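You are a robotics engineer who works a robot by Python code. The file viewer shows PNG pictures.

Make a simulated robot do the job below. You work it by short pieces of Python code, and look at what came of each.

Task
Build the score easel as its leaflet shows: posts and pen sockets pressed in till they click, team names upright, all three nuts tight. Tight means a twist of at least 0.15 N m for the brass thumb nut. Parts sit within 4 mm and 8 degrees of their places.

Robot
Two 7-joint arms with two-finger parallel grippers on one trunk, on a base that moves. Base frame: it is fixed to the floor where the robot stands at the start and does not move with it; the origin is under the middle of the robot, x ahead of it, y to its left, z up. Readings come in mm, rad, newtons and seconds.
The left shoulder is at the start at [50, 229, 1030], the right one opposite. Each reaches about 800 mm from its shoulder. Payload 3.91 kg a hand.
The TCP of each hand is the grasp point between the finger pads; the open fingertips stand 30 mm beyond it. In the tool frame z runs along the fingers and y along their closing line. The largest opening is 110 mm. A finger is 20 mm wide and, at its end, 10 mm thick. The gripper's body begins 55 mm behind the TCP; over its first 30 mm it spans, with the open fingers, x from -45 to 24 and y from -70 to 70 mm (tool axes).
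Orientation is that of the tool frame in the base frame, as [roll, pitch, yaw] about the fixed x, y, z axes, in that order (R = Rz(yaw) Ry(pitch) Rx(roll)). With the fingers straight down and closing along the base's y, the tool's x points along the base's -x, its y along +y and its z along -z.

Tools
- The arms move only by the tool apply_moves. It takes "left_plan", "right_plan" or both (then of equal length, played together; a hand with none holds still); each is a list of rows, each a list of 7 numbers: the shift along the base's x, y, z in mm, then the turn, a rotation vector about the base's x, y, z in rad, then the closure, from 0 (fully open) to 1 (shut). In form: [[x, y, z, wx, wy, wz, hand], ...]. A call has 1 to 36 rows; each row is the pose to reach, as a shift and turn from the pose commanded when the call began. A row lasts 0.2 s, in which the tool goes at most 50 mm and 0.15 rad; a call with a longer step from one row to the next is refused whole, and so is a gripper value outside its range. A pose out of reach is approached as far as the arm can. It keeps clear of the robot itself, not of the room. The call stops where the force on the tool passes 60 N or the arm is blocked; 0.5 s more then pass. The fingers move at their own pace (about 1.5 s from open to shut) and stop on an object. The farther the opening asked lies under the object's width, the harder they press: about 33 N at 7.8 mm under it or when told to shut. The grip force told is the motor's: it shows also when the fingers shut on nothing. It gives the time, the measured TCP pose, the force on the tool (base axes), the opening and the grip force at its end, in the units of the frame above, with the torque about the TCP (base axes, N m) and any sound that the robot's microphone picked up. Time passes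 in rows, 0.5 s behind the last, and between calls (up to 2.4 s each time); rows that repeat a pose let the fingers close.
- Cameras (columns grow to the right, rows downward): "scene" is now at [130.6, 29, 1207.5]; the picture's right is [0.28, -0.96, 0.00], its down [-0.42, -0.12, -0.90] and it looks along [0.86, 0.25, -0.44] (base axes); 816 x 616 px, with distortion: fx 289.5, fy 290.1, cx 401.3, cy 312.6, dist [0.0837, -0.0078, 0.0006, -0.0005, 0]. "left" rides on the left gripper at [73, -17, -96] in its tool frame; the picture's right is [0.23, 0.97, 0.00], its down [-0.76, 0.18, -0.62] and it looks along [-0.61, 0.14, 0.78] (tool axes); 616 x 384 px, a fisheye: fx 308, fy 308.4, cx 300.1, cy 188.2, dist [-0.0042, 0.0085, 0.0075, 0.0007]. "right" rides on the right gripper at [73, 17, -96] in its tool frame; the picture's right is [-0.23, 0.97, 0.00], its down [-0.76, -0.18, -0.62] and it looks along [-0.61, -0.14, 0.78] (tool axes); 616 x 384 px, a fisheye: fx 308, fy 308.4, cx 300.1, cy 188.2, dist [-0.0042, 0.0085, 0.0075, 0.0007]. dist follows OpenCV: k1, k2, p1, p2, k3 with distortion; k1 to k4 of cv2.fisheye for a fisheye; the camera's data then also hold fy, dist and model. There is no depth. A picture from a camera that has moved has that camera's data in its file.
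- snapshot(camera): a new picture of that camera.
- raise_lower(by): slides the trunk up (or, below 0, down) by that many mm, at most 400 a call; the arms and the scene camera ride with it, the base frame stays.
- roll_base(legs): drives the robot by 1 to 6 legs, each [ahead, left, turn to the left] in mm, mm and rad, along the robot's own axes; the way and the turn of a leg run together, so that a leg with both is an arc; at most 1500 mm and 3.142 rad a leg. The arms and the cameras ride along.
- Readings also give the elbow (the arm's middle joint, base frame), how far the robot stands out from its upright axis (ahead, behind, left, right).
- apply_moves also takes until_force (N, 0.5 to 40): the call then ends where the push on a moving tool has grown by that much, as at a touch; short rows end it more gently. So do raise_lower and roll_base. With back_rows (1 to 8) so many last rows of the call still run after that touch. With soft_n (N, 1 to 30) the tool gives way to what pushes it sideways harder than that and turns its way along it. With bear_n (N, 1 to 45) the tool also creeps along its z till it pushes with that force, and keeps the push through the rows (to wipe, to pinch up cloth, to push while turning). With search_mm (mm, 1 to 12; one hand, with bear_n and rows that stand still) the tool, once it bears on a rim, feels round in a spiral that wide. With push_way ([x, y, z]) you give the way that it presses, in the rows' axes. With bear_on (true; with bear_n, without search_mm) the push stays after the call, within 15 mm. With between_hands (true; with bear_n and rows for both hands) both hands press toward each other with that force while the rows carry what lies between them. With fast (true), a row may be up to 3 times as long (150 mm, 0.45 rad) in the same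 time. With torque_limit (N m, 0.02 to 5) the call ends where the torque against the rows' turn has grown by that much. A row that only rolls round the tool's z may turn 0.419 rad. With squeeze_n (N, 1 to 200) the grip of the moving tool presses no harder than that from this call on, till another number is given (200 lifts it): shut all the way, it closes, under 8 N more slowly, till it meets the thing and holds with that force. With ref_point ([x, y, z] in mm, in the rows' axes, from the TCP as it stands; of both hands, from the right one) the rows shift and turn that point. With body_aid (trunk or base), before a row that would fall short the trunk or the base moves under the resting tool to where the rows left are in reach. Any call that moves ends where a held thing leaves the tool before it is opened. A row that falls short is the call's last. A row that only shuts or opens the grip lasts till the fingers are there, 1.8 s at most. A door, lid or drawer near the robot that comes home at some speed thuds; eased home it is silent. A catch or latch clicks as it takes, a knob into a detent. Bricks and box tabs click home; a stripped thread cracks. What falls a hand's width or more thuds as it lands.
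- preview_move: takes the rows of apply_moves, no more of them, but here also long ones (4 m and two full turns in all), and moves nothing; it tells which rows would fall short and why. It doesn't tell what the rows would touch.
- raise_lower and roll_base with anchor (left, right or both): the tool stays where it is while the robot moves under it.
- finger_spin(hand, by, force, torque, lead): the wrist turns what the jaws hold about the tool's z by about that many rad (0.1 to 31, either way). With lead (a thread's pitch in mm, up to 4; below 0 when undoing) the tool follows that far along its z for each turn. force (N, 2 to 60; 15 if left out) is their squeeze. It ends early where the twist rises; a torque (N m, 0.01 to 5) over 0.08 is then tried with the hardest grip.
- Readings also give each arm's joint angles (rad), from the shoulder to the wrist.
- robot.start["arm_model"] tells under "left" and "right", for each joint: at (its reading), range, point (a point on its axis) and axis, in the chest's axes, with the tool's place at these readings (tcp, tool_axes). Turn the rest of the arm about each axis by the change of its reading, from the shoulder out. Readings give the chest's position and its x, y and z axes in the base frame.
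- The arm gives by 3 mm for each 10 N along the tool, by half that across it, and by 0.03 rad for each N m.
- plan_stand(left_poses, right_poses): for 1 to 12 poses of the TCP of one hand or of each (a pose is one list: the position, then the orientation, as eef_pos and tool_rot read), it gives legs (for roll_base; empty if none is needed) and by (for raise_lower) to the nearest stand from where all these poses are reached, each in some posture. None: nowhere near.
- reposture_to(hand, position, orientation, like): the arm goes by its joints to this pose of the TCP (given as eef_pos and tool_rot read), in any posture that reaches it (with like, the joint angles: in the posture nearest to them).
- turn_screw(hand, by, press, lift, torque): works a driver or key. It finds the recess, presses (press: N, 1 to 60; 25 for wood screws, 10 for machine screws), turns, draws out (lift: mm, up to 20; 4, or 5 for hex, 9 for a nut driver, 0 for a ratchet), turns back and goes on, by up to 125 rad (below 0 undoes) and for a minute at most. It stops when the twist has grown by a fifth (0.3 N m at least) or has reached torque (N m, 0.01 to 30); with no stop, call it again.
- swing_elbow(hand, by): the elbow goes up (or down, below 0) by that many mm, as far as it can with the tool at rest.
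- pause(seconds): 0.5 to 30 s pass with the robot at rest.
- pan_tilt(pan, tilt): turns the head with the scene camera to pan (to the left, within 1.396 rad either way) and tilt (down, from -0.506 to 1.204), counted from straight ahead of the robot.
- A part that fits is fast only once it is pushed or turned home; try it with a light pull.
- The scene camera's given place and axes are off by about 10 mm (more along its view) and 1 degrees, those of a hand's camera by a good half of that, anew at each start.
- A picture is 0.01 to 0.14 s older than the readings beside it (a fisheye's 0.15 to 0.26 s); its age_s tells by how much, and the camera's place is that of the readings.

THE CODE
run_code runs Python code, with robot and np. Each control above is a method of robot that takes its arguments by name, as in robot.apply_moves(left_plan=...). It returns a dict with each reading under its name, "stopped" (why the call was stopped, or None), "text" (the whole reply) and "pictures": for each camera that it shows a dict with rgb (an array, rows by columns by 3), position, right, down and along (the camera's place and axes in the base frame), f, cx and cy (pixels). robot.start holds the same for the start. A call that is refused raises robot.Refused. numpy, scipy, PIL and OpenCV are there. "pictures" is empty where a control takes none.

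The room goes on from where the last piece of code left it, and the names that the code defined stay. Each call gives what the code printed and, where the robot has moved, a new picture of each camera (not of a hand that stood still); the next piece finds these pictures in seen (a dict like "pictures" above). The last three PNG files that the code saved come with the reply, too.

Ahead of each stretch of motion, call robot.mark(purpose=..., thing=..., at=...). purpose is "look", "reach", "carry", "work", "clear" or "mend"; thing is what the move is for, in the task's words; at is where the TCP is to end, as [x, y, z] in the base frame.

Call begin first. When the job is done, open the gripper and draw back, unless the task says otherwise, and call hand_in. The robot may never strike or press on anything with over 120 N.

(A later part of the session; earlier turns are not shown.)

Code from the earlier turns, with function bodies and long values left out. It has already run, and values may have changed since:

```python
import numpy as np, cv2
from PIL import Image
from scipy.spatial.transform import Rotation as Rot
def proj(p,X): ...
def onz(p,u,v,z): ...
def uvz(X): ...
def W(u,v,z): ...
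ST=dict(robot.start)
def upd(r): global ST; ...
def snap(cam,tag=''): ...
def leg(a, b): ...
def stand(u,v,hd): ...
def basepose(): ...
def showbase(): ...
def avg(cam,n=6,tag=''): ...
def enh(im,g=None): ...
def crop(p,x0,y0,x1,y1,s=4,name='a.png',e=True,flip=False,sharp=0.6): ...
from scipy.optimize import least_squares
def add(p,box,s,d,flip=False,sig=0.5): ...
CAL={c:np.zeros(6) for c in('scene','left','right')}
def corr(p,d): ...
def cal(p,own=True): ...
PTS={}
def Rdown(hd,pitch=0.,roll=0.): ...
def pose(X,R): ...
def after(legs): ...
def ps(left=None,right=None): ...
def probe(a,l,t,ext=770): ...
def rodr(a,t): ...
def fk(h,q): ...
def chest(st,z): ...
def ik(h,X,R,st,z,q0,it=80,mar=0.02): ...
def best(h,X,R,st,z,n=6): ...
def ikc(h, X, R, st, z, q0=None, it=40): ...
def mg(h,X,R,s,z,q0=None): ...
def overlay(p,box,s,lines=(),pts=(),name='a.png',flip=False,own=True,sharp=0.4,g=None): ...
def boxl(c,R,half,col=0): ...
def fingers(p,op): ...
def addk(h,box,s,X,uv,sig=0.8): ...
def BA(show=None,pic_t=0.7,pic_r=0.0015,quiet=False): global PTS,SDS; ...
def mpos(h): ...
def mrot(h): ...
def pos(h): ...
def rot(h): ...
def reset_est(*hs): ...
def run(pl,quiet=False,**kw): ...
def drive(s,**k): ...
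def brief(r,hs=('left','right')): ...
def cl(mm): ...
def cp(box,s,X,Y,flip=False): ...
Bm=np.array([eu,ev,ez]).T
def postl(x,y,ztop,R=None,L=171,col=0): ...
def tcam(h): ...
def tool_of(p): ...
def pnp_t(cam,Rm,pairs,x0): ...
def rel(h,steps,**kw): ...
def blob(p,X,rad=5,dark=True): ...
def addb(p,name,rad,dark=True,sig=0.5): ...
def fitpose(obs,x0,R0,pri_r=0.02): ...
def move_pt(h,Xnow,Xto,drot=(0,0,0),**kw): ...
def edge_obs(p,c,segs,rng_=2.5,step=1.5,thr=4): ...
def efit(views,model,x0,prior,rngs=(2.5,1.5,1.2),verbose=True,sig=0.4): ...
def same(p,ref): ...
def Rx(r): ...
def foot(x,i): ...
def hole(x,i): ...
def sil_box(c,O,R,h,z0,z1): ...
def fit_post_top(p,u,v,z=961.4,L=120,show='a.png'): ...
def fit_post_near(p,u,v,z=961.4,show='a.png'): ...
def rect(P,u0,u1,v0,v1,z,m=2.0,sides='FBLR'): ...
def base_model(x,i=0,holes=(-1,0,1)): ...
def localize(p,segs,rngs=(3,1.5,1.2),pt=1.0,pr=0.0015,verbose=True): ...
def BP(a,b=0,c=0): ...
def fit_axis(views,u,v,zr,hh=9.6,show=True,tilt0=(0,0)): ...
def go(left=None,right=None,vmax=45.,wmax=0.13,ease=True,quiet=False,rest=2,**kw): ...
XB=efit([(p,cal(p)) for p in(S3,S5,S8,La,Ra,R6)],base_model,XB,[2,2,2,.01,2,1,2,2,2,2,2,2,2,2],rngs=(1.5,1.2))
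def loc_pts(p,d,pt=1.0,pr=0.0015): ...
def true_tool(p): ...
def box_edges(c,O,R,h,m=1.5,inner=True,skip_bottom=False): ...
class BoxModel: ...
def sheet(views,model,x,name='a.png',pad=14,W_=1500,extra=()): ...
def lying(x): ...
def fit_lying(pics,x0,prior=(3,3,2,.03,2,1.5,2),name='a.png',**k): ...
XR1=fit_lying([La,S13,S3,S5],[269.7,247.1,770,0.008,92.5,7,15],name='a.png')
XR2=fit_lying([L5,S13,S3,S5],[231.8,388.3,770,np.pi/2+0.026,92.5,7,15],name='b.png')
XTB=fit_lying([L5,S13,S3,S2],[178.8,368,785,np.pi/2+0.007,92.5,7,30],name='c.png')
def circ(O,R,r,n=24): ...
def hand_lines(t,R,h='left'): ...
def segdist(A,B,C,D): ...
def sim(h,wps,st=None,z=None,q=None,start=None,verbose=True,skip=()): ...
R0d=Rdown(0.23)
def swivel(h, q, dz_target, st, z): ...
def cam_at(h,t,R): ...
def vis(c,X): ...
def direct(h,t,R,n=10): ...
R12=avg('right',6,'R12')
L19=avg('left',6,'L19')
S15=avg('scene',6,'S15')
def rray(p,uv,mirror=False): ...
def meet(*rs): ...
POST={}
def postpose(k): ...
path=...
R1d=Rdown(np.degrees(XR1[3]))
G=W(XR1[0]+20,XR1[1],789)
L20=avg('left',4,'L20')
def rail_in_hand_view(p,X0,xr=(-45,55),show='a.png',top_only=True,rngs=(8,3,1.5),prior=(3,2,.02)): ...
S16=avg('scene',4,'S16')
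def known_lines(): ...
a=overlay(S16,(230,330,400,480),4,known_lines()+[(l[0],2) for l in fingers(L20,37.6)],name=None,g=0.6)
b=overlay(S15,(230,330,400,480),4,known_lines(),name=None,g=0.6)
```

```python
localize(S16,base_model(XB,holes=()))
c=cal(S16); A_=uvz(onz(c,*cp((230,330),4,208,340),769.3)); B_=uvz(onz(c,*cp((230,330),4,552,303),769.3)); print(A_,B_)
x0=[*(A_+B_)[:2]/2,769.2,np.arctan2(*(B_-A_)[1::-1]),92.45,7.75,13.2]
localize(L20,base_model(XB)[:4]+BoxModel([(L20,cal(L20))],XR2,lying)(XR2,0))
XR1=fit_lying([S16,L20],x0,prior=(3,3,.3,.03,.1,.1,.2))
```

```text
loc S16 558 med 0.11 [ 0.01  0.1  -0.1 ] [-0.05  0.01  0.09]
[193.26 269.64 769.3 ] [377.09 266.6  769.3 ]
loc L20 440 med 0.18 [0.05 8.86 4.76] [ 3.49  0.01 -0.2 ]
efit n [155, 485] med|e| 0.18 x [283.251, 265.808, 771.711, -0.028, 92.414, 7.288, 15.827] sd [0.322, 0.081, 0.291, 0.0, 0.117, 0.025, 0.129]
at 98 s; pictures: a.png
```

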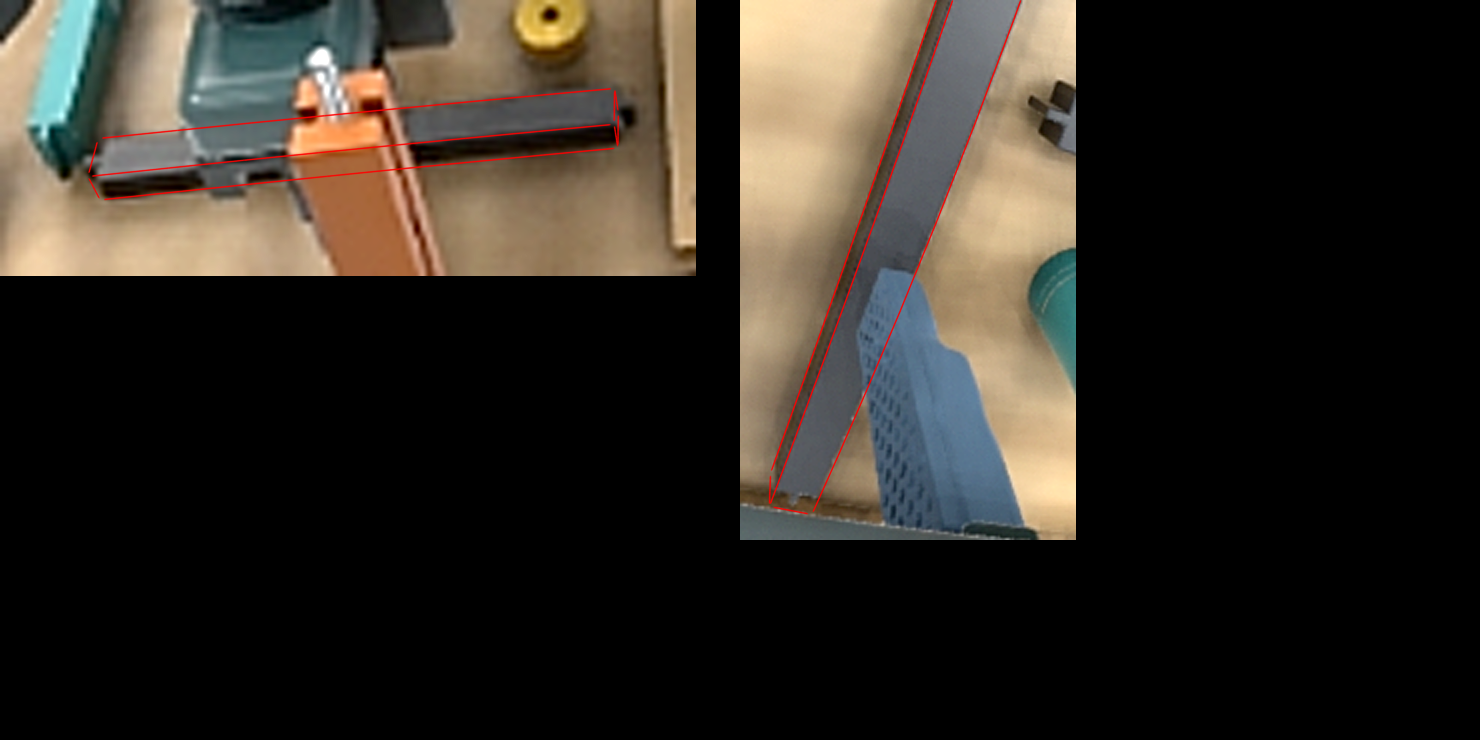

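```python
def rob(e): return np.sign(e)*np.sqrt(np.log1p(e*e))
def efit(views,model,x0,prior,rngs=(2.5,1.5,1.2),verbose=True,sig=0.4,wt=1.0):
    x=np.array(x0,float); x0=np.array(x0,float); prior=np.array(prior,float)
    for rg in rngs:
        E=[edge_obs(p,c,model(x,i),rg) for i,(p,c) in enumerate(views)]
        A=[(np.array([o[0] for o in e]),np.array([o[1] for o in e])[:,None],np.array([o[2] for o in e]),np.array([o[3] for o in e])) if e else None for e in E]
        sg=max(sig,rg/4)
        def res(y):
            out=[]
            for i,((p,c),a) in enumerate(zip(views,A)):
                if a is None: continue
                S=np.array(model(y,i)); k,t,uv,nr=a; out.append(((np.atleast_2d(proj(c,S[k,0]*(1-t)+S[k,1]*t))-uv)*nr).sum(1))
            return np.concatenate(out)
        s=least_squares(lambda y:np.r_[rob(res(y)/sg)*0.6*wt,(y-x0)/prior],x,x_scale=prior); x=s.x
    e=res(x); sd=np.sqrt(np.diag(np.linalg.inv(s.jac.T@s.jac)))
    if verbose: print('efit n',[len(q) for q in E],'med|e| %.2f'%np.median(np.abs(e)),'x',np.round(x,4).tolist(),'sd',np.round(sd,3).tolist())
    return x
def localize(p,segs,rngs=(3,1.5,1.2),pt=1.0,pr=0.0015,verbose=True):
    d=np.zeros(6); pri=np.r_[[pt]*3,[pr]*3]; S=np.array(segs)
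    for rg in rngs:
        e=edge_obs(p,corr(p,CAL[p['cam']]+d),segs,rg); k=np.array([o[0] for o in e]); t=np.array([o[1] for o in e])[:,None]; X=S[k,0]*(1-t)+S[k,1]*t
        uv=np.array([o[2] for o in e]); nr=np.array([o[3] for o in e]); sg=max(0.4,rg/4)
        res=lambda y:((proj(corr(p,CAL[p['cam']]+y),X)-uv)*nr).sum(1)
        s=least_squares(lambda y:np.r_[rob(res(y)/sg)*0.4,y/pri],d,x_scale=pri); d=s.x
    p['dd']=d
    if verbose: print('loc',p['tag'],len(e),'med %.2f'%np.median(np.abs(res(d))),d[:3],np.degrees(d[3:]))
    return cal(p)
L20.pop('dd'); localize(S16,base_model(XB,holes=()))
XR1=fit_lying([S16,L20],[284.5,267,769.2,-0.022,92.45,7.85,13.5],prior=(3,3,1,.03,.1,.2,.5))
d,dy=rail_in_hand_view(L20,XR1,xr=(15,55),show=None,rngs=(2,1.5),prior=(3,.7,.02))
```

```text
loc S16 558 med 0.11 [-0.23  0.27 -0.14] [-0.03  0.02  0.07]
efit n [154, 507] med|e| 0.16 x [284.2448, 266.7482, 769.6525, -0.0164, 92.4361, 7.5037, 14.8547] sd [0.384, 0.101, 0.329, 0.0, 0.098, 0.03, 0.172]
efit n [106] med|e| 0.10 x [-0.0333, -0.1518, -0.0022] sd [0.183, 0.473, 0.003]
bar rel tcp [  0.42  25.36 -46.06] yaw err -0.022734664235355747
at 98 s; pictures: a.png
```

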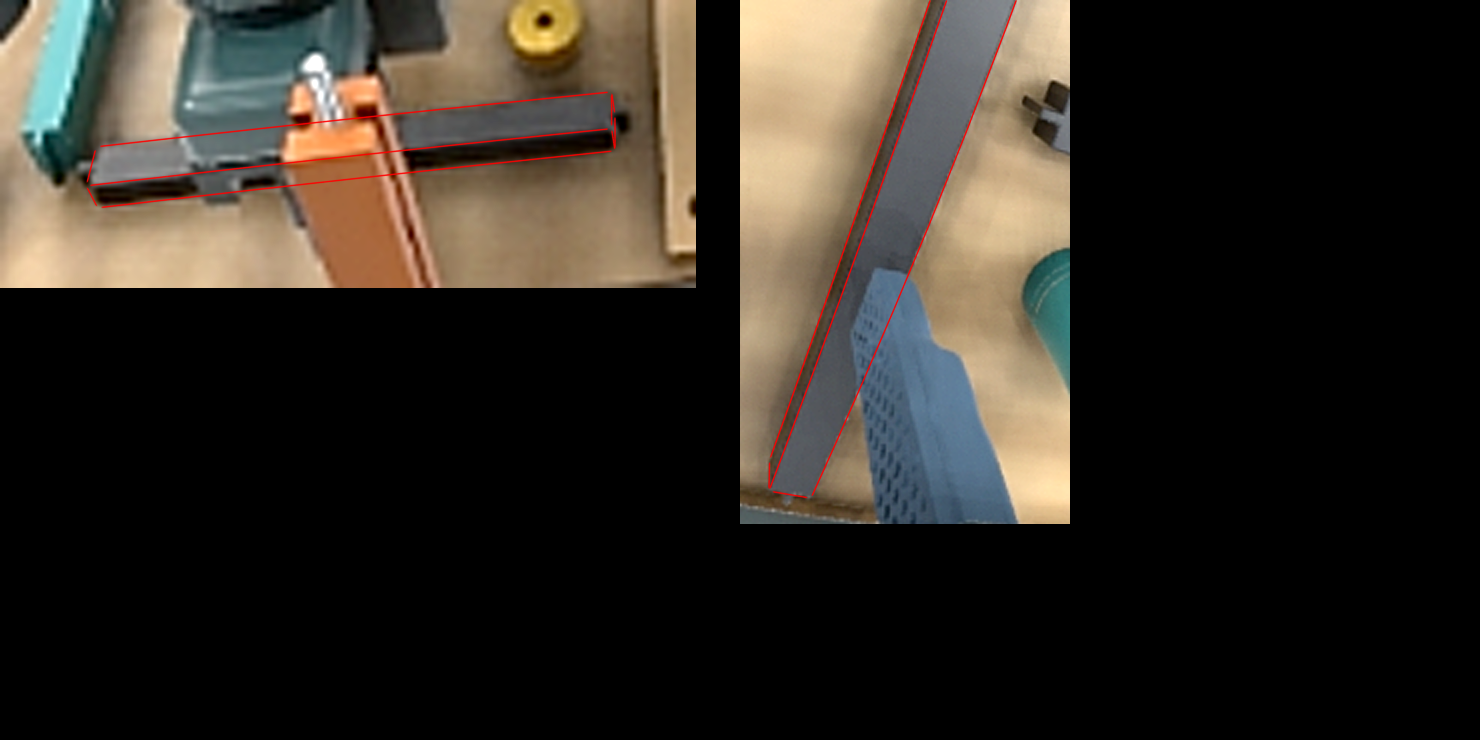

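```python
R1d=Rdown(np.degrees(-0.018)); G=W(304.2,266.4,789.3)
robot.mark(purpose="reach", thing="black rail", at=list(G))
r=go(left=[(G+[0,0,24],R1d),(G,)],vmax=22)
L21=avg('left',3,'L21')
d,dy=rail_in_hand_view(L21,XR1,xr=(15,55),rngs=(5,2,1.5),prior=(3,1.5,.02))
```

```text
t 98.7 stopped: None
  left uvz [300.63 265.87 788.6 ] z [-0.005, -0.003, -1.0] y [0.023, 1.0, -0.004] Fuvz [-0.29 -0.08 -0.4 ] T [0.   0.   0.01] open 37.6 gf 0.1 
    q [1.225, 1.031, -1.862, 1.772, 1.244, -1.047, -0.279] elbow [  58.  182. 1135.] chest 1200.8
  >> left joints allow a turn about the tool's z of: [2.793, -3.316]
  >> stops so far: 1
efit n [133] med|e| 0.11 x [-1.5764, 4.9007, 0.0035] sd [0.096, 0.33, 0.002]
bar rel tcp [ -0.01  -0.87 -14.21] yaw err 0.0064784175805169784
at 99 s; pictures: scene, left, a.png
```

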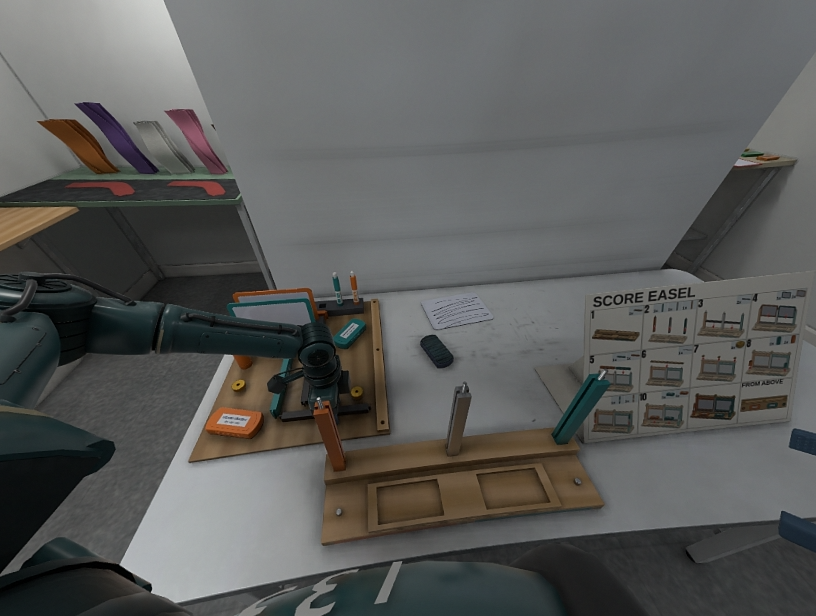

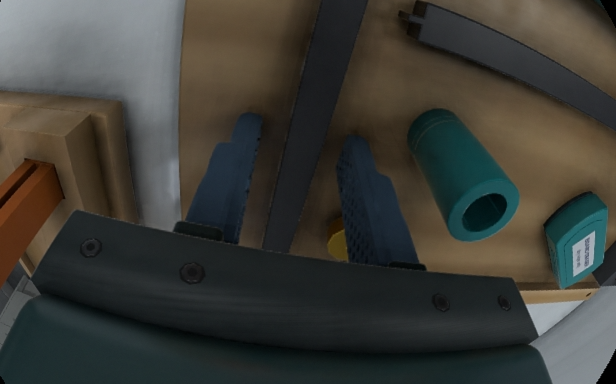

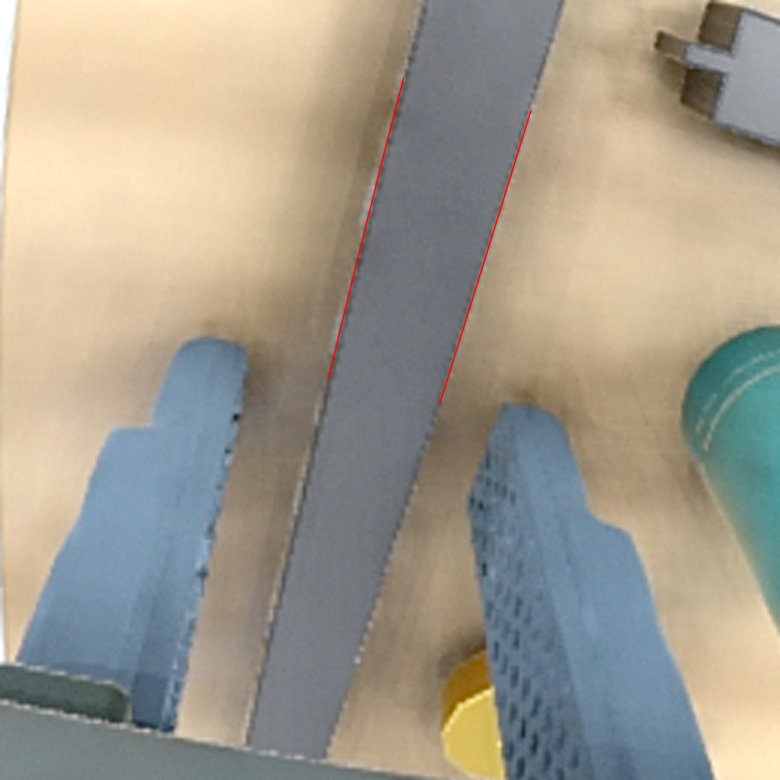

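```python
dd=(4,-0.3,0)
r=rel('left',[(dd,),(dd,None,1.0)])
gp,gR=pos('left'),rot('left'); railO,railR,_=lying(XR1)
HOLD=dict(o=gR.T@(railO-gp),R=gR.T@railR); print(HOLD['o'])
def tool_for(O,R): Rt=R@HOLD['R'].T; return O-Rt@HOLD['o'],Rt
HOLD['R']=gR.T@Rx([0,0,np.arctan2(*(Bm.T@-gR[:,0])[1::-1])]); HOLD['o'][1]=0
Re=Rx([0,0,XB[3]]); bayR=BP(XB[4]/2+0.3,0.2,0); bayL=BP(-XB[4]/2+0.1,0.2,0)
def at_z(X,z): return np.array([X[0],X[1],z])
tp,tR=tool_for(at_z(bayR,1002+7),Re)
robot.mark(purpose="carry", thing="black rail", at=list(at_z(tp,822)))
wp=[(gp+[0,0,70],),(W(360,262,1000),tR),(W(590,215,1060),),(tp+[0,0,14],),(tp,)]
r=go(left=wp)
S17=avg('scene',6,'S17'); R13=avg('right',6,'R13'); L22=avg('left',3,'L22')
```

```text
t 99.6 stopped: None
  left uvz [307.99 267.01 789.7 ] z [-0.005, -0.003, -1.0] y [0.023, 1.0, -0.004] Fuvz [-1.07 -1.01 -0.8 ] T [ 0.03  0.03 -0.01] open 15.0 gf 32.8 
    q [1.225, 1.019, -1.859, 1.768, 1.243, -1.052, -0.271] elbow [  63.  187. 1134.] chest 1200.8
  >> left joints allow a turn about the tool's z of: [2.793, -3.316]
  >> stops so far: 1
[23.59 -0.7  27.6 ]
t 103.1 stopped: None
  left uvz [ 663.18  141.88 1039.2 ] z [0.003, -0.004, -1.0] y [-0.007, 1.0, -0.004] Fuvz [-0.37 -1.34 -0.7 ] T [ 0.01 -0.03 -0.03] open 15.0 gf 33.7 
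    q [1.669, 0.021, -1.599, 1.379, 1.674, -1.562, 0.25] elbow [ 368.  196. 1230.] chest 1199.0
  >> left joints allow a turn about the tool's z of: [3.142, -2.793]
  >> stops so far: 1
at 103 s; pictures: scene, left
```

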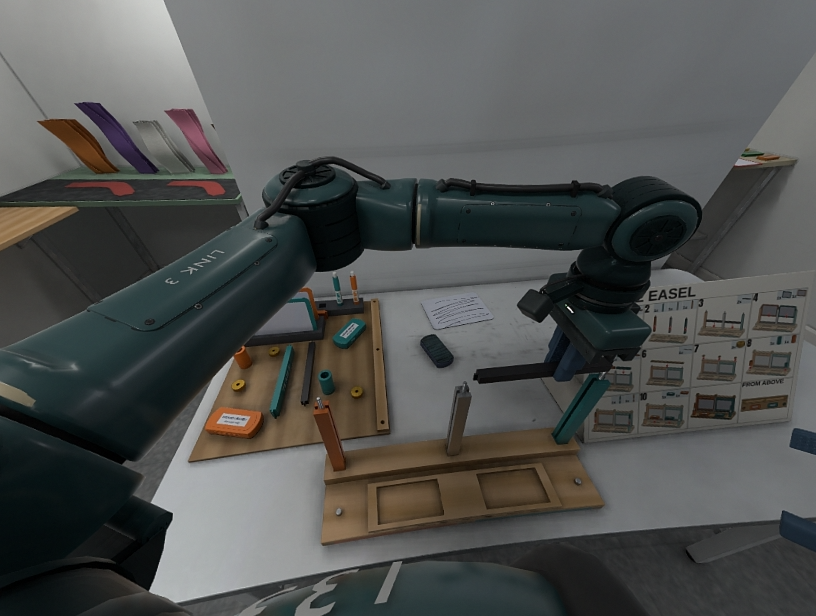

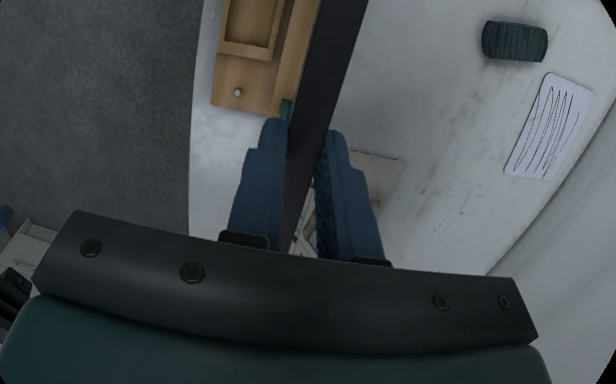

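```python
def easel_segs(p,posts=(-1,0,1),zmax=175,zmin=10,extra=True):
    c=cal(p); S=base_model(XB,holes=()) if extra else []
    for k in posts: S+=sil_box(c,BP(k*XB[4]+0.1,0.2,0),Re,(9.85,9.85),zmin,zmax)
    return S
def held(dims):
    return lambda x:(W(*x[:3]),Rx([x[3],x[4],x[5]]),dims)
def fit_held(pics,dims,O=None,prior=(2,2,1.5,.004,.01,.008),name='a.png',rngs=(3,1.5,1.2),**k):
    t,R=pos('left'),rot('left'); O=t+R@HOLD['o'] if O is None else O; rv=Rot.from_matrix(Bm.T@R@HOLD['R']).as_rotvec()
    V=[(p,cal(p)) for p in pics]; x0=np.r_[uvz(O),rv]; M=BoxModel(V,x0,held(dims),**k); print('guess',np.round(x0,4).tolist())
    x=efit(V,M,x0,prior,rngs=rngs)
    if name: sheet(V,M,x,name,pad=25)
    return x
for p in(S17,R13): localize(p,easel_segs(p))
x=fit_held([S17,R13],[92.4,7.5,7.0]); print('bay',uvz(bayR))
crop(R13,110,0,450,230,4,'b.png')
```

```text
loc S17 775 med 0.11 [-0.4   0.3   0.22] [-0.04  0.03  0.06]
loc R13 823 med 0.15 [ 0.33  2.5  -0.49] [-0.05  0.04  0.11]
guess [639.6687, 141.6085, 1011.5336, 0.0, -0.008, 0.0072]
efit n [230, 81] med|e| 0.17 x [638.76, 139.2995, 1013.9355, 0.0018, -0.0046, 0.0099] sd [0.392, 0.218, 0.226, 0.004, 0.003, 0.003]
bay [638.05 144.11 789.4 ]
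at 103 s; pictures: a.png, b.png
```

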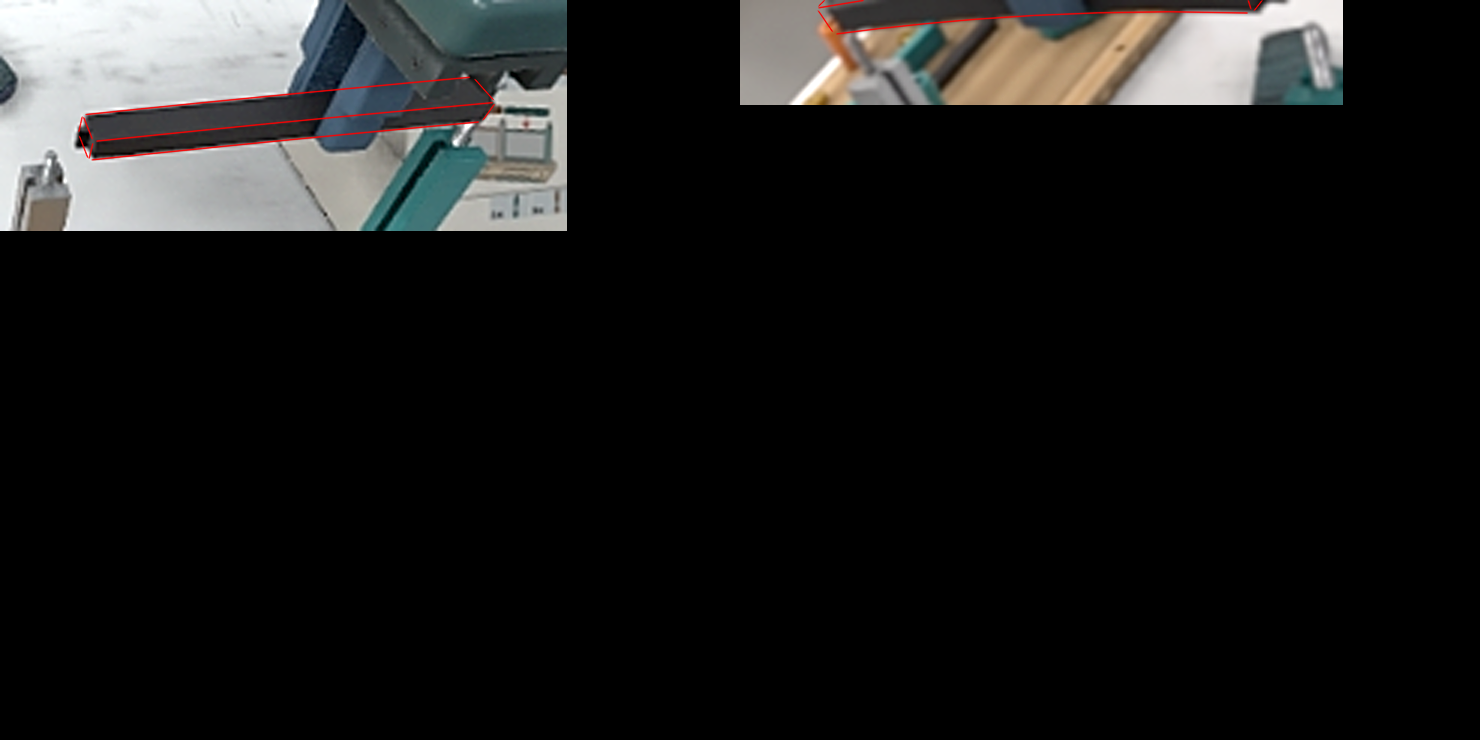

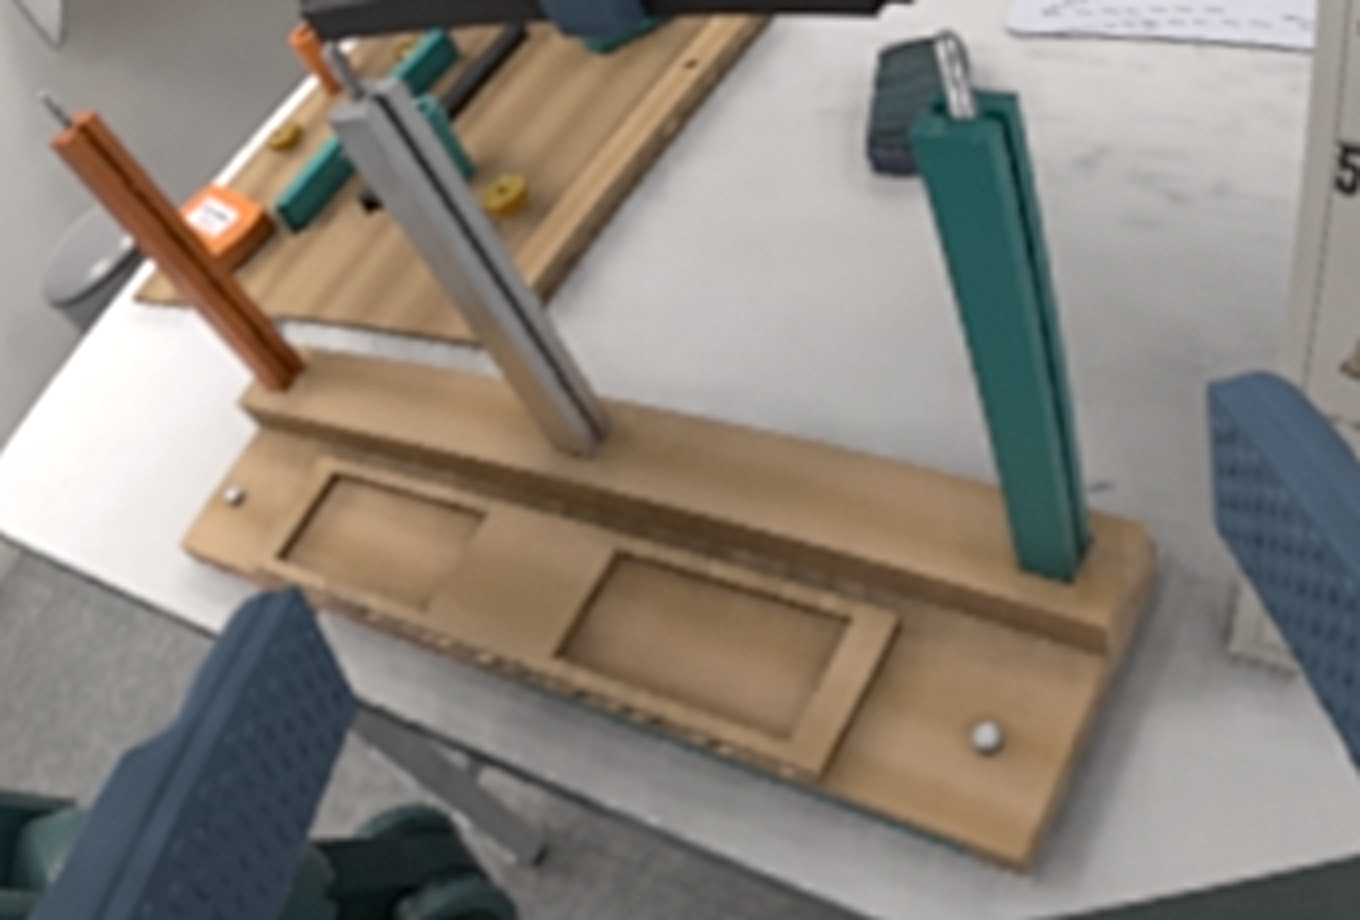

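```python
for dz in(0,25,40,60):
    q=swivel('left',ST['left_joint angles'],dz,basepose(),1199); print(dz); sim('left',[(W(662,144,822),)],q=q)
```

```text
0
  at [662. 144. 822.] q [ 1.31 -0.07 -1.85  1.15  1.43 -1.23  0.17] elbow [ 380.  171. 1114.] err 0.000
  margin (np.float64(0.34), 2) maxerr 0.000 {'fore': (7, 'postM', [662.0, 144.0, 822.0]), 'wrist': (23, 'postR', [662.0, 144.0, 870.0]), 'body': (17, 'postR', [662.0, 144.0, 846.0]), 'cam': (18, 'postM', [662.0, 144.0, 846.0])}
25
  at [662. 144. 822.] q [ 1.39 -0.1  -1.98  1.15  1.57 -1.14  0.18] elbow [ 389.  172. 1137.] err 0.000
  margin (np.float64(0.3), 2) maxerr 0.000 {'fore': (17, 'postM', [662.0, 144.0, 822.0]), 'wrist': (23, 'postR', [662.0, 144.0, 870.0]), 'body': (17, 'postR', [662.0, 144.0, 846.0]), 'cam': (18, 'postM', [662.0, 144.0, 846.0])}
40
  at [662. 144. 822.] q [ 1.43 -0.12 -2.05  1.15  1.64 -1.09  0.18] elbow [ 395.  170. 1148.] err 0.000
  margin (np.float64(0.29), 2) maxerr 0.000 {'fore': (21, 'postM', [662.0, 144.0, 822.0]), 'wrist': (23, 'postR', [662.0, 144.0, 870.0]), 'body': (17, 'postR', [662.0, 144.0, 846.0]), 'cam': (18, 'postM', [662.0, 144.0, 846.0])}
60
  at [662. 144. 822.] q [ 1.49 -0.15 -2.14  1.15  1.74 -1.03  0.17] elbow [ 402.  167. 1163.] err 0.000
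  margin (np.float64(0.25), 2) maxerr 0.000 {'fore': (26, 'postR', [662.0, 144.0, 822.0]), 'wrist': (23, 'postR', [662.0, 144.0, 870.0]), 'body': (17, 'postR', [662.0, 144.0, 846.0]), 'cam': (18, 'postM', [662.0, 144.0, 846.0])}
at 103 s; pictures: none, as the robot has not moved
```

```python
O1=W(*x[:3]); R1=Rx(x[3:]); HOLD['o']=rot('left').T@(O1-pos('left')); HOLD['R']=rot('left').T@R1; print(HOLD['o'])
r=upd(robot.swing_elbow(hand='left',by=50)); reset_est('left'); brief(r,['left'])
tp,tR=tool_for(at_z(bayR,974+5+7),Re)
r=go(left=[(at_z(tp,pos('left')[2]-4),tR),(tp,)],vmax=12)
S18=avg('scene',6,'S18'); R14=avg('right',6,'R14')
for p in(S18,R14): localize(p,easel_segs(p))
x=fit_held([S18,R14],[92.4,7.5,7.0]); print('bay',uvz(bayR))
```

```text
[24.51 -2.31 25.2 ]
t 104.0 stopped: None
  left uvz [ 662.91  142.12 1039.2 ] z [0.003, -0.002, -1.0] y [-0.007, 1.0, -0.002] Fuvz [ 0.66  1.01 -0.7 ] T [-0.   -0.02  0.01] open 15.0 gf 32.3 
    q [1.862, -0.01, -1.852, 1.381, 1.92, -1.36, 0.204] elbow [ 369.  181. 1287.] chest 1201.5
  >> stops so far: 1
t 105.1 stopped: None
  left uvz [ 661.83  148.45 1010.6 ] z [0.003, -0.004, -1.0] y [-0.007, 1.0, -0.004] Fuvz [-0.08  0.7  -0.2 ] T [ 0.03  0.01 -0.01] open 15.0 gf 32.6 
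    q [1.808, -0.007, -1.878, 1.374, 1.876, -1.323, 0.199] elbow [ 369.  188. 1269.] chest 1201.6
  >> left joints allow a turn about the tool's z of: [3.142, -3.142]
  >> stops so far: 1
loc S18 770 med 0.11 [-0.37  0.35  0.1 ] [-0.04  0.03  0.07]
loc R14 824 med 0.16 [ 0.48  2.72 -0.69] [-0.05  0.05  0.12]
guess [637.7935, 144.8177, 985.7341, 0.0007, -0.0019, 0.0063]
efit n [201, 256] med|e| 0.28 x [639.4784, 146.3429, 984.8203, 0.0044, -0.005, 0.0067] sd [0.232, 0.184, 0.19, 0.004, 0.003, 0.003]
bay [638.05 144.11 789.4 ]
at 105 s; pictures: scene, left, a.png
```

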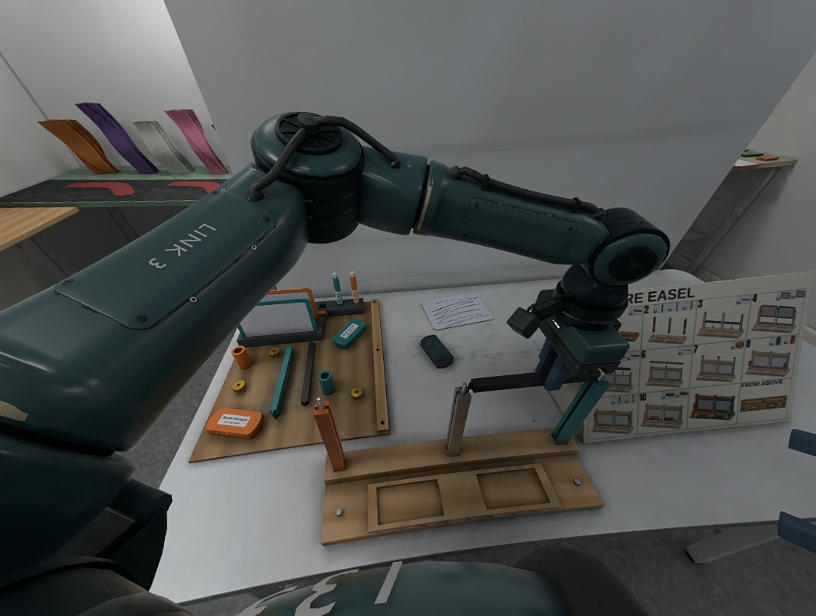

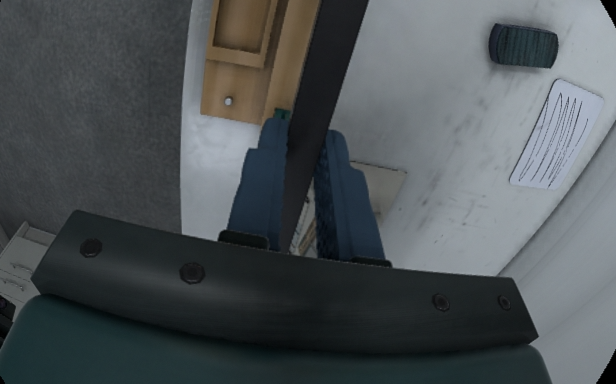

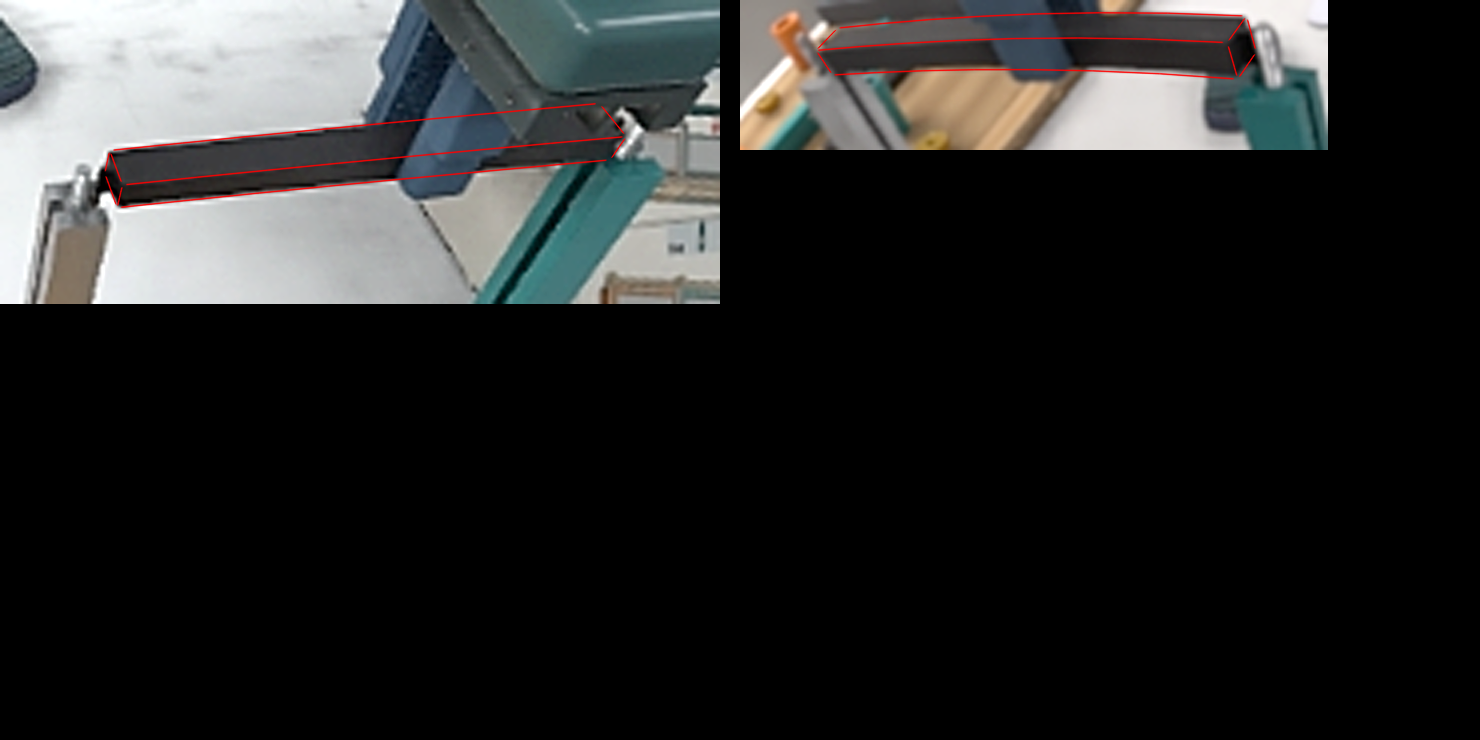

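```python
OCC=[]
def hand_occ(h='left',extra=()):
    t,R=pos(h),rot(h); op=ST[h+'_opening']
    B=[(t+R@[0,s*(op/2+7),-12],R,np.array([13.5,9,45.])) for s in(1,-1)]+[(t+R@[-8,0,-78],R,np.array([38,62,27.])),(t+R@[0,0,-160],R,np.array([42,42,70.])),(t+R@[70,-18,-107],R,np.array([32,20,20.]))]
    return B+list(extra)
def occluded(C,X):
    for O,R,h in OCC:
        a=R.T@(C-O); d=R.T@(X-C); d=np.where(np.abs(d)<1e-9,1e-9,d); t1=(-h-a)/d; t2=(h-a)/d
        tn=np.minimum(t1,t2).max(); tf=np.maximum(t1,t2).min()
        if tn<tf and tn<1 and tf>0: return True
    return False
_edge_obs0=edge_obs
def edge_obs(p,c,segs,rng_=2.5,step=1.5,thr=4):
    out=_edge_obs0(p,c,segs,rng_,step,thr)
    if OCC: out=[o for o in out if not occluded(c['position'],np.array(segs[o[0]][0])*(1-o[1])+np.array(segs[o[0]][1])*o[1])]
    return out
def posts_occ(ks=(-1,0,1)): return [(BP(k*XB[4],0,92),Re,np.array([10.5,10.5,93.])) for k in ks]+[(BP(k*XB[4],0,196),Re,np.array([4,4,12.])) for k in ks]
def fit_held(pics,dims,O=None,prior=(2,2,1.5,.004,.01,.008),name='a.png',rngs=(3,1.5,1.2),occ=True,x0=None,dprior=0.4,**k):
    global OCC
    t,R=pos('left'),rot('left'); O=t+R@HOLD['o'] if O is None else O; rv=Rot.from_matrix(Bm.T@R@HOLD['R']).as_rotvec()
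    V=[(p,cal(p)) for p in pics]; x0=np.r_[np.r_[uvz(O),rv] if x0 is None else x0[:6],[0]*len(pics)]; print('guess',np.round(x0[:6],4).tolist())
    Ms=[BoxModel([V[i]],x0,(lambda i:lambda x:(W(*x[:3]),Rx(x[3:6]),np.array(dims)+x[6+i]))(i),**k) for i in range(len(V))]
    M=lambda x,i:Ms[i](x,0)
    OCC=hand_occ(extra=posts_occ()) if occ else []
    try: x=efit(V,M,x0,np.r_[prior,[dprior]*len(pics)],rngs=rngs)
    finally: OCC=[]
    if name: sheet(V,M,x,name,pad=25)
    return x
def post_top_lines(k):
    O=BP(k*XB[4]+0.1,0.2,974-XB[2]); H=[(-10,-10),(10,-10),(10,-2.5),(5,-2.5),(5,2.5),(10,2.5),(10,10),(-10,10),(-10,2.5),(-5,2.5),(-5,-2.5),(-10,-2.5),(-10,-10)]
    return [([O+Re@[a,b,0] for a,b in H],1)]
def ends_sheet(pics,x,dims,ks,name='b.png',tong=(5,1.6)):
    rows=[]; O,R=W(*x[:3]),Rx(x[3:6])
    for p in pics:
        row=[]
        for k,sg in zip(ks,(-1,1)):
            uv=proj(cal(p),BP(k*XB[4]-sg*8,0,188)).astype(int); uv=np.clip(uv,22,np.array(p['rgb'].shape[1::-1])-22)
            L=post_top_lines(k)+boxl(O,R,dims)+boxl(O+R@[sg*(dims[0]+tong[0]/2),0,0],R,[tong[0]/2,tong[1],dims[2]],4)
            row.append(overlay(p,(uv[0]-22,uv[1]-22,uv[0]+22,uv[1]+22),14,L,name=None,sharp=0.2,g=0.55))
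        rows.append(np.hstack(row))
    Image.fromarray(np.vstack(rows)).save(name)
x=fit_held([S18,R14],[92.4,7.5,7.0],x0=x,name=None,inner=False)
ends_sheet([S18,R14],x,[92.4,7.5,7.0],(0,1))
```

```text
guess [639.4784, 146.3429, 984.8203, 0.0044, -0.005, 0.0067]
efit n [110, 139] med|e| 0.20 x [638.253, 145.4114, 986.2272, 0.0042, 0.007, 0.0157, -0.1258, -0.1953] sd [0.426, 0.279, 0.258, 0.004, 0.003, 0.004, 0.074, 0.06]
at 105 s; pictures: b.png
```

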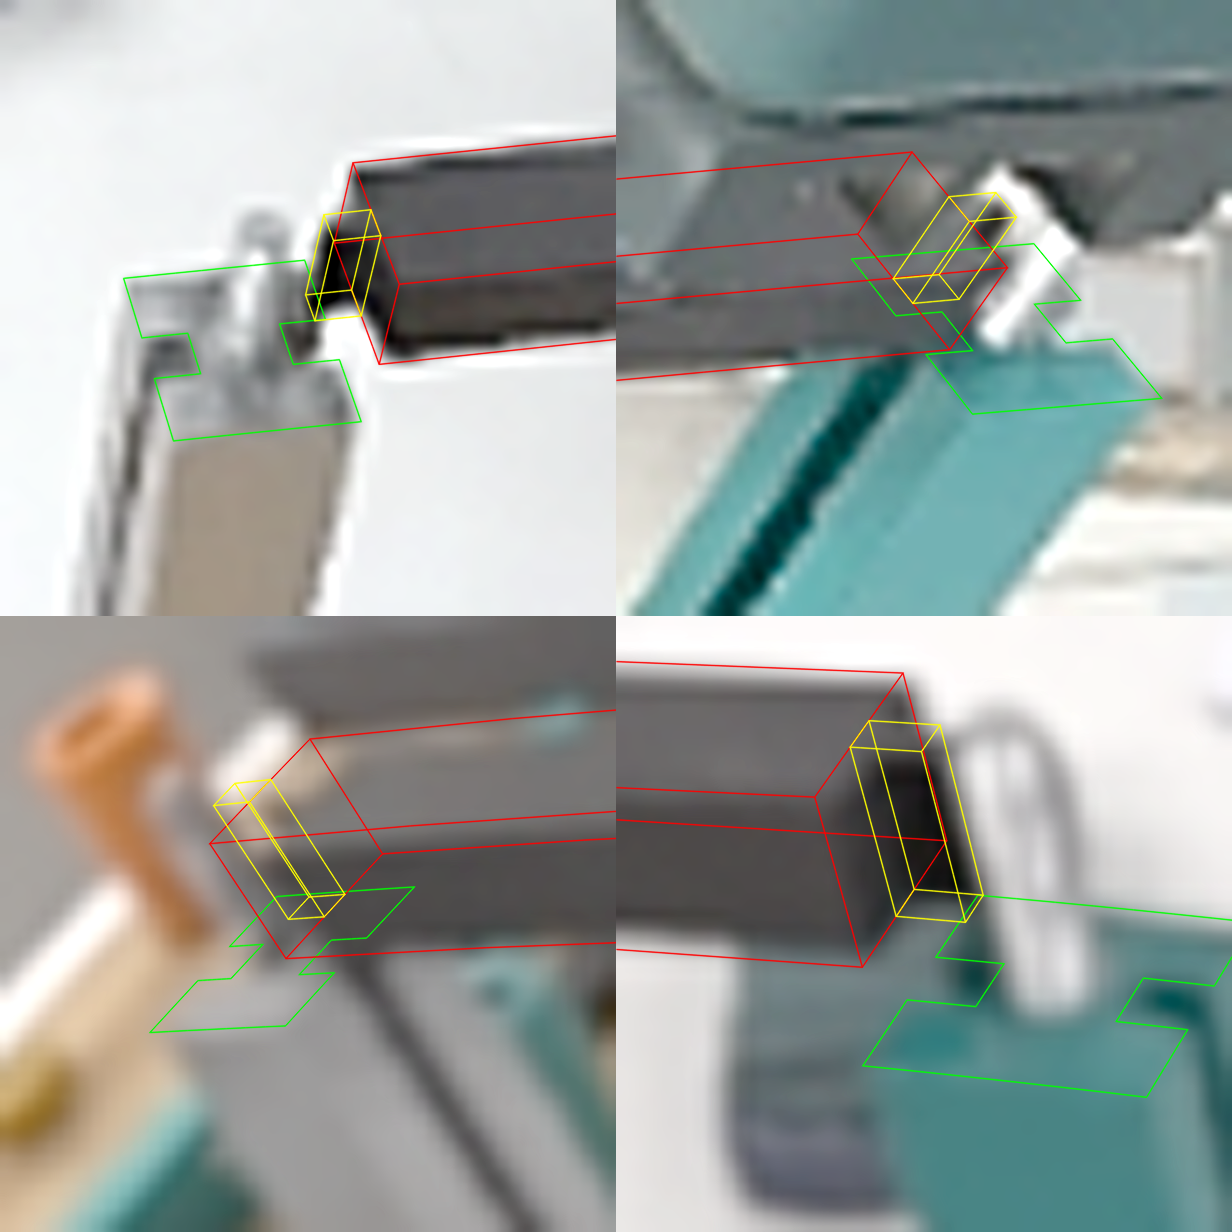

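```python
L23=avg('left',6,'L23')
def base_more():
    P=BP; z1=-21.3
    return [(P(235,-100,z1),P(235,-24,z1)),(P(-235,-100,z1),P(-235,-24,z1)),(P(-232,-102,z1),P(232,-102,z1)),(P(235,-20,0),P(235,20,0)),(P(-235,-20,0),P(-235,20,0))]
def loc_left(p,extra_occ=(),**k):
    global OCC
    OCC=hand_occ()[:3]+list(extra_occ)+posts_occ()
    try: return localize(p,base_model(XB,holes=()),**k)
    finally: OCC=[]
loc_left(L23,[(W(*x[:3]),Rx(x[3:6]),np.array([98,8.5,8]))])
print('tool',uvz(true_tool(L23)[0]),Bm.T@true_tool(L23)[1][:,1])
def fit_held(pics,dims,O=None,prior=(2,2,1.5,.004,.01,.008),name='a.png',rngs=(3,1.5,1.2),occ=True,x0=None,dprior=0.4,**k):
    global OCC
    t,R=pos('left'),rot('left'); O=t+R@HOLD['o'] if O is None else O; rv=Rot.from_matrix(Bm.T@R@HOLD['R']).as_rotvec()
    V=[(p,cal(p)) for p in pics]; x0=np.r_[np.r_[uvz(O),rv] if x0 is None else x0[:6],[0]*len(pics)]; print('guess',np.round(x0[:6],4).tolist())
    Ms=[BoxModel([V[i]],x0,(lambda i:lambda x:(W(*x[:3]),Rx(x[3:6]),np.array(dims)+x[6+i]))(i),**dict(k,**(dict(inner=True,skip_bottom=True,axes=(0,)) if pics[i]['cam']=='left' else {}))) for i in range(len(V))]
    M=lambda x,i:Ms[i](x,0)
    OCC=hand_occ(extra=posts_occ()) if occ else []
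    try: x=efit(V,M,x0,np.r_[prior,[dprior]*len(pics)],rngs=rngs)
    finally: OCC=[]
    if name: sheet(V,M,x,name,pad=25)
    return x
_occluded0=occluded
def occluded(C,X):
    for O,R,h in OCC:
        a=R.T@(C-O)
        if np.all(np.abs(a)<h+6): continue
        d=R.T@(X-C); d=np.where(np.abs(d)<1e-9,1e-9,d); t1=(-h-a)/d; t2=(h-a)/d
        tn=np.minimum(t1,t2).max(); tf=np.maximum(t1,t2).min()
        if tn<tf and tn<1 and tf>0: return True
    return False
x=fit_held([S18,R14,L23],[92.4,7.5,7.0],x0=[638.5,146,985.5,0.003,-0.002,0.007],inner=False,rngs=(5,2,1.3))
overlay(L23,(150,0,400,160),4,[list(s) for s in base_model(XB,holes=())],name='b.png',g=0.6)
```

```text
loc L23 161 med 0.14 [-0.4  -1.47 -1.08] [ 0.08 -0.03  0.01]
tool [ 660.94  146.45 1009.73] [-0.01  1.   -0.  ]
guess [638.5, 146.0, 985.5, 0.003, -0.002, 0.007]
efit n [109, 123, 185] med|e| 0.15 x [639.1226, 145.591, 986.1461, 0.0026, -0.0017, 0.0085, -0.116, -0.1063, 0.2177] sd [0.39, 0.045, 0.126, 0.004, 0.002, 0.001, 0.073, 0.07, 0.022]
at 105 s; pictures: a.png, b.png
```

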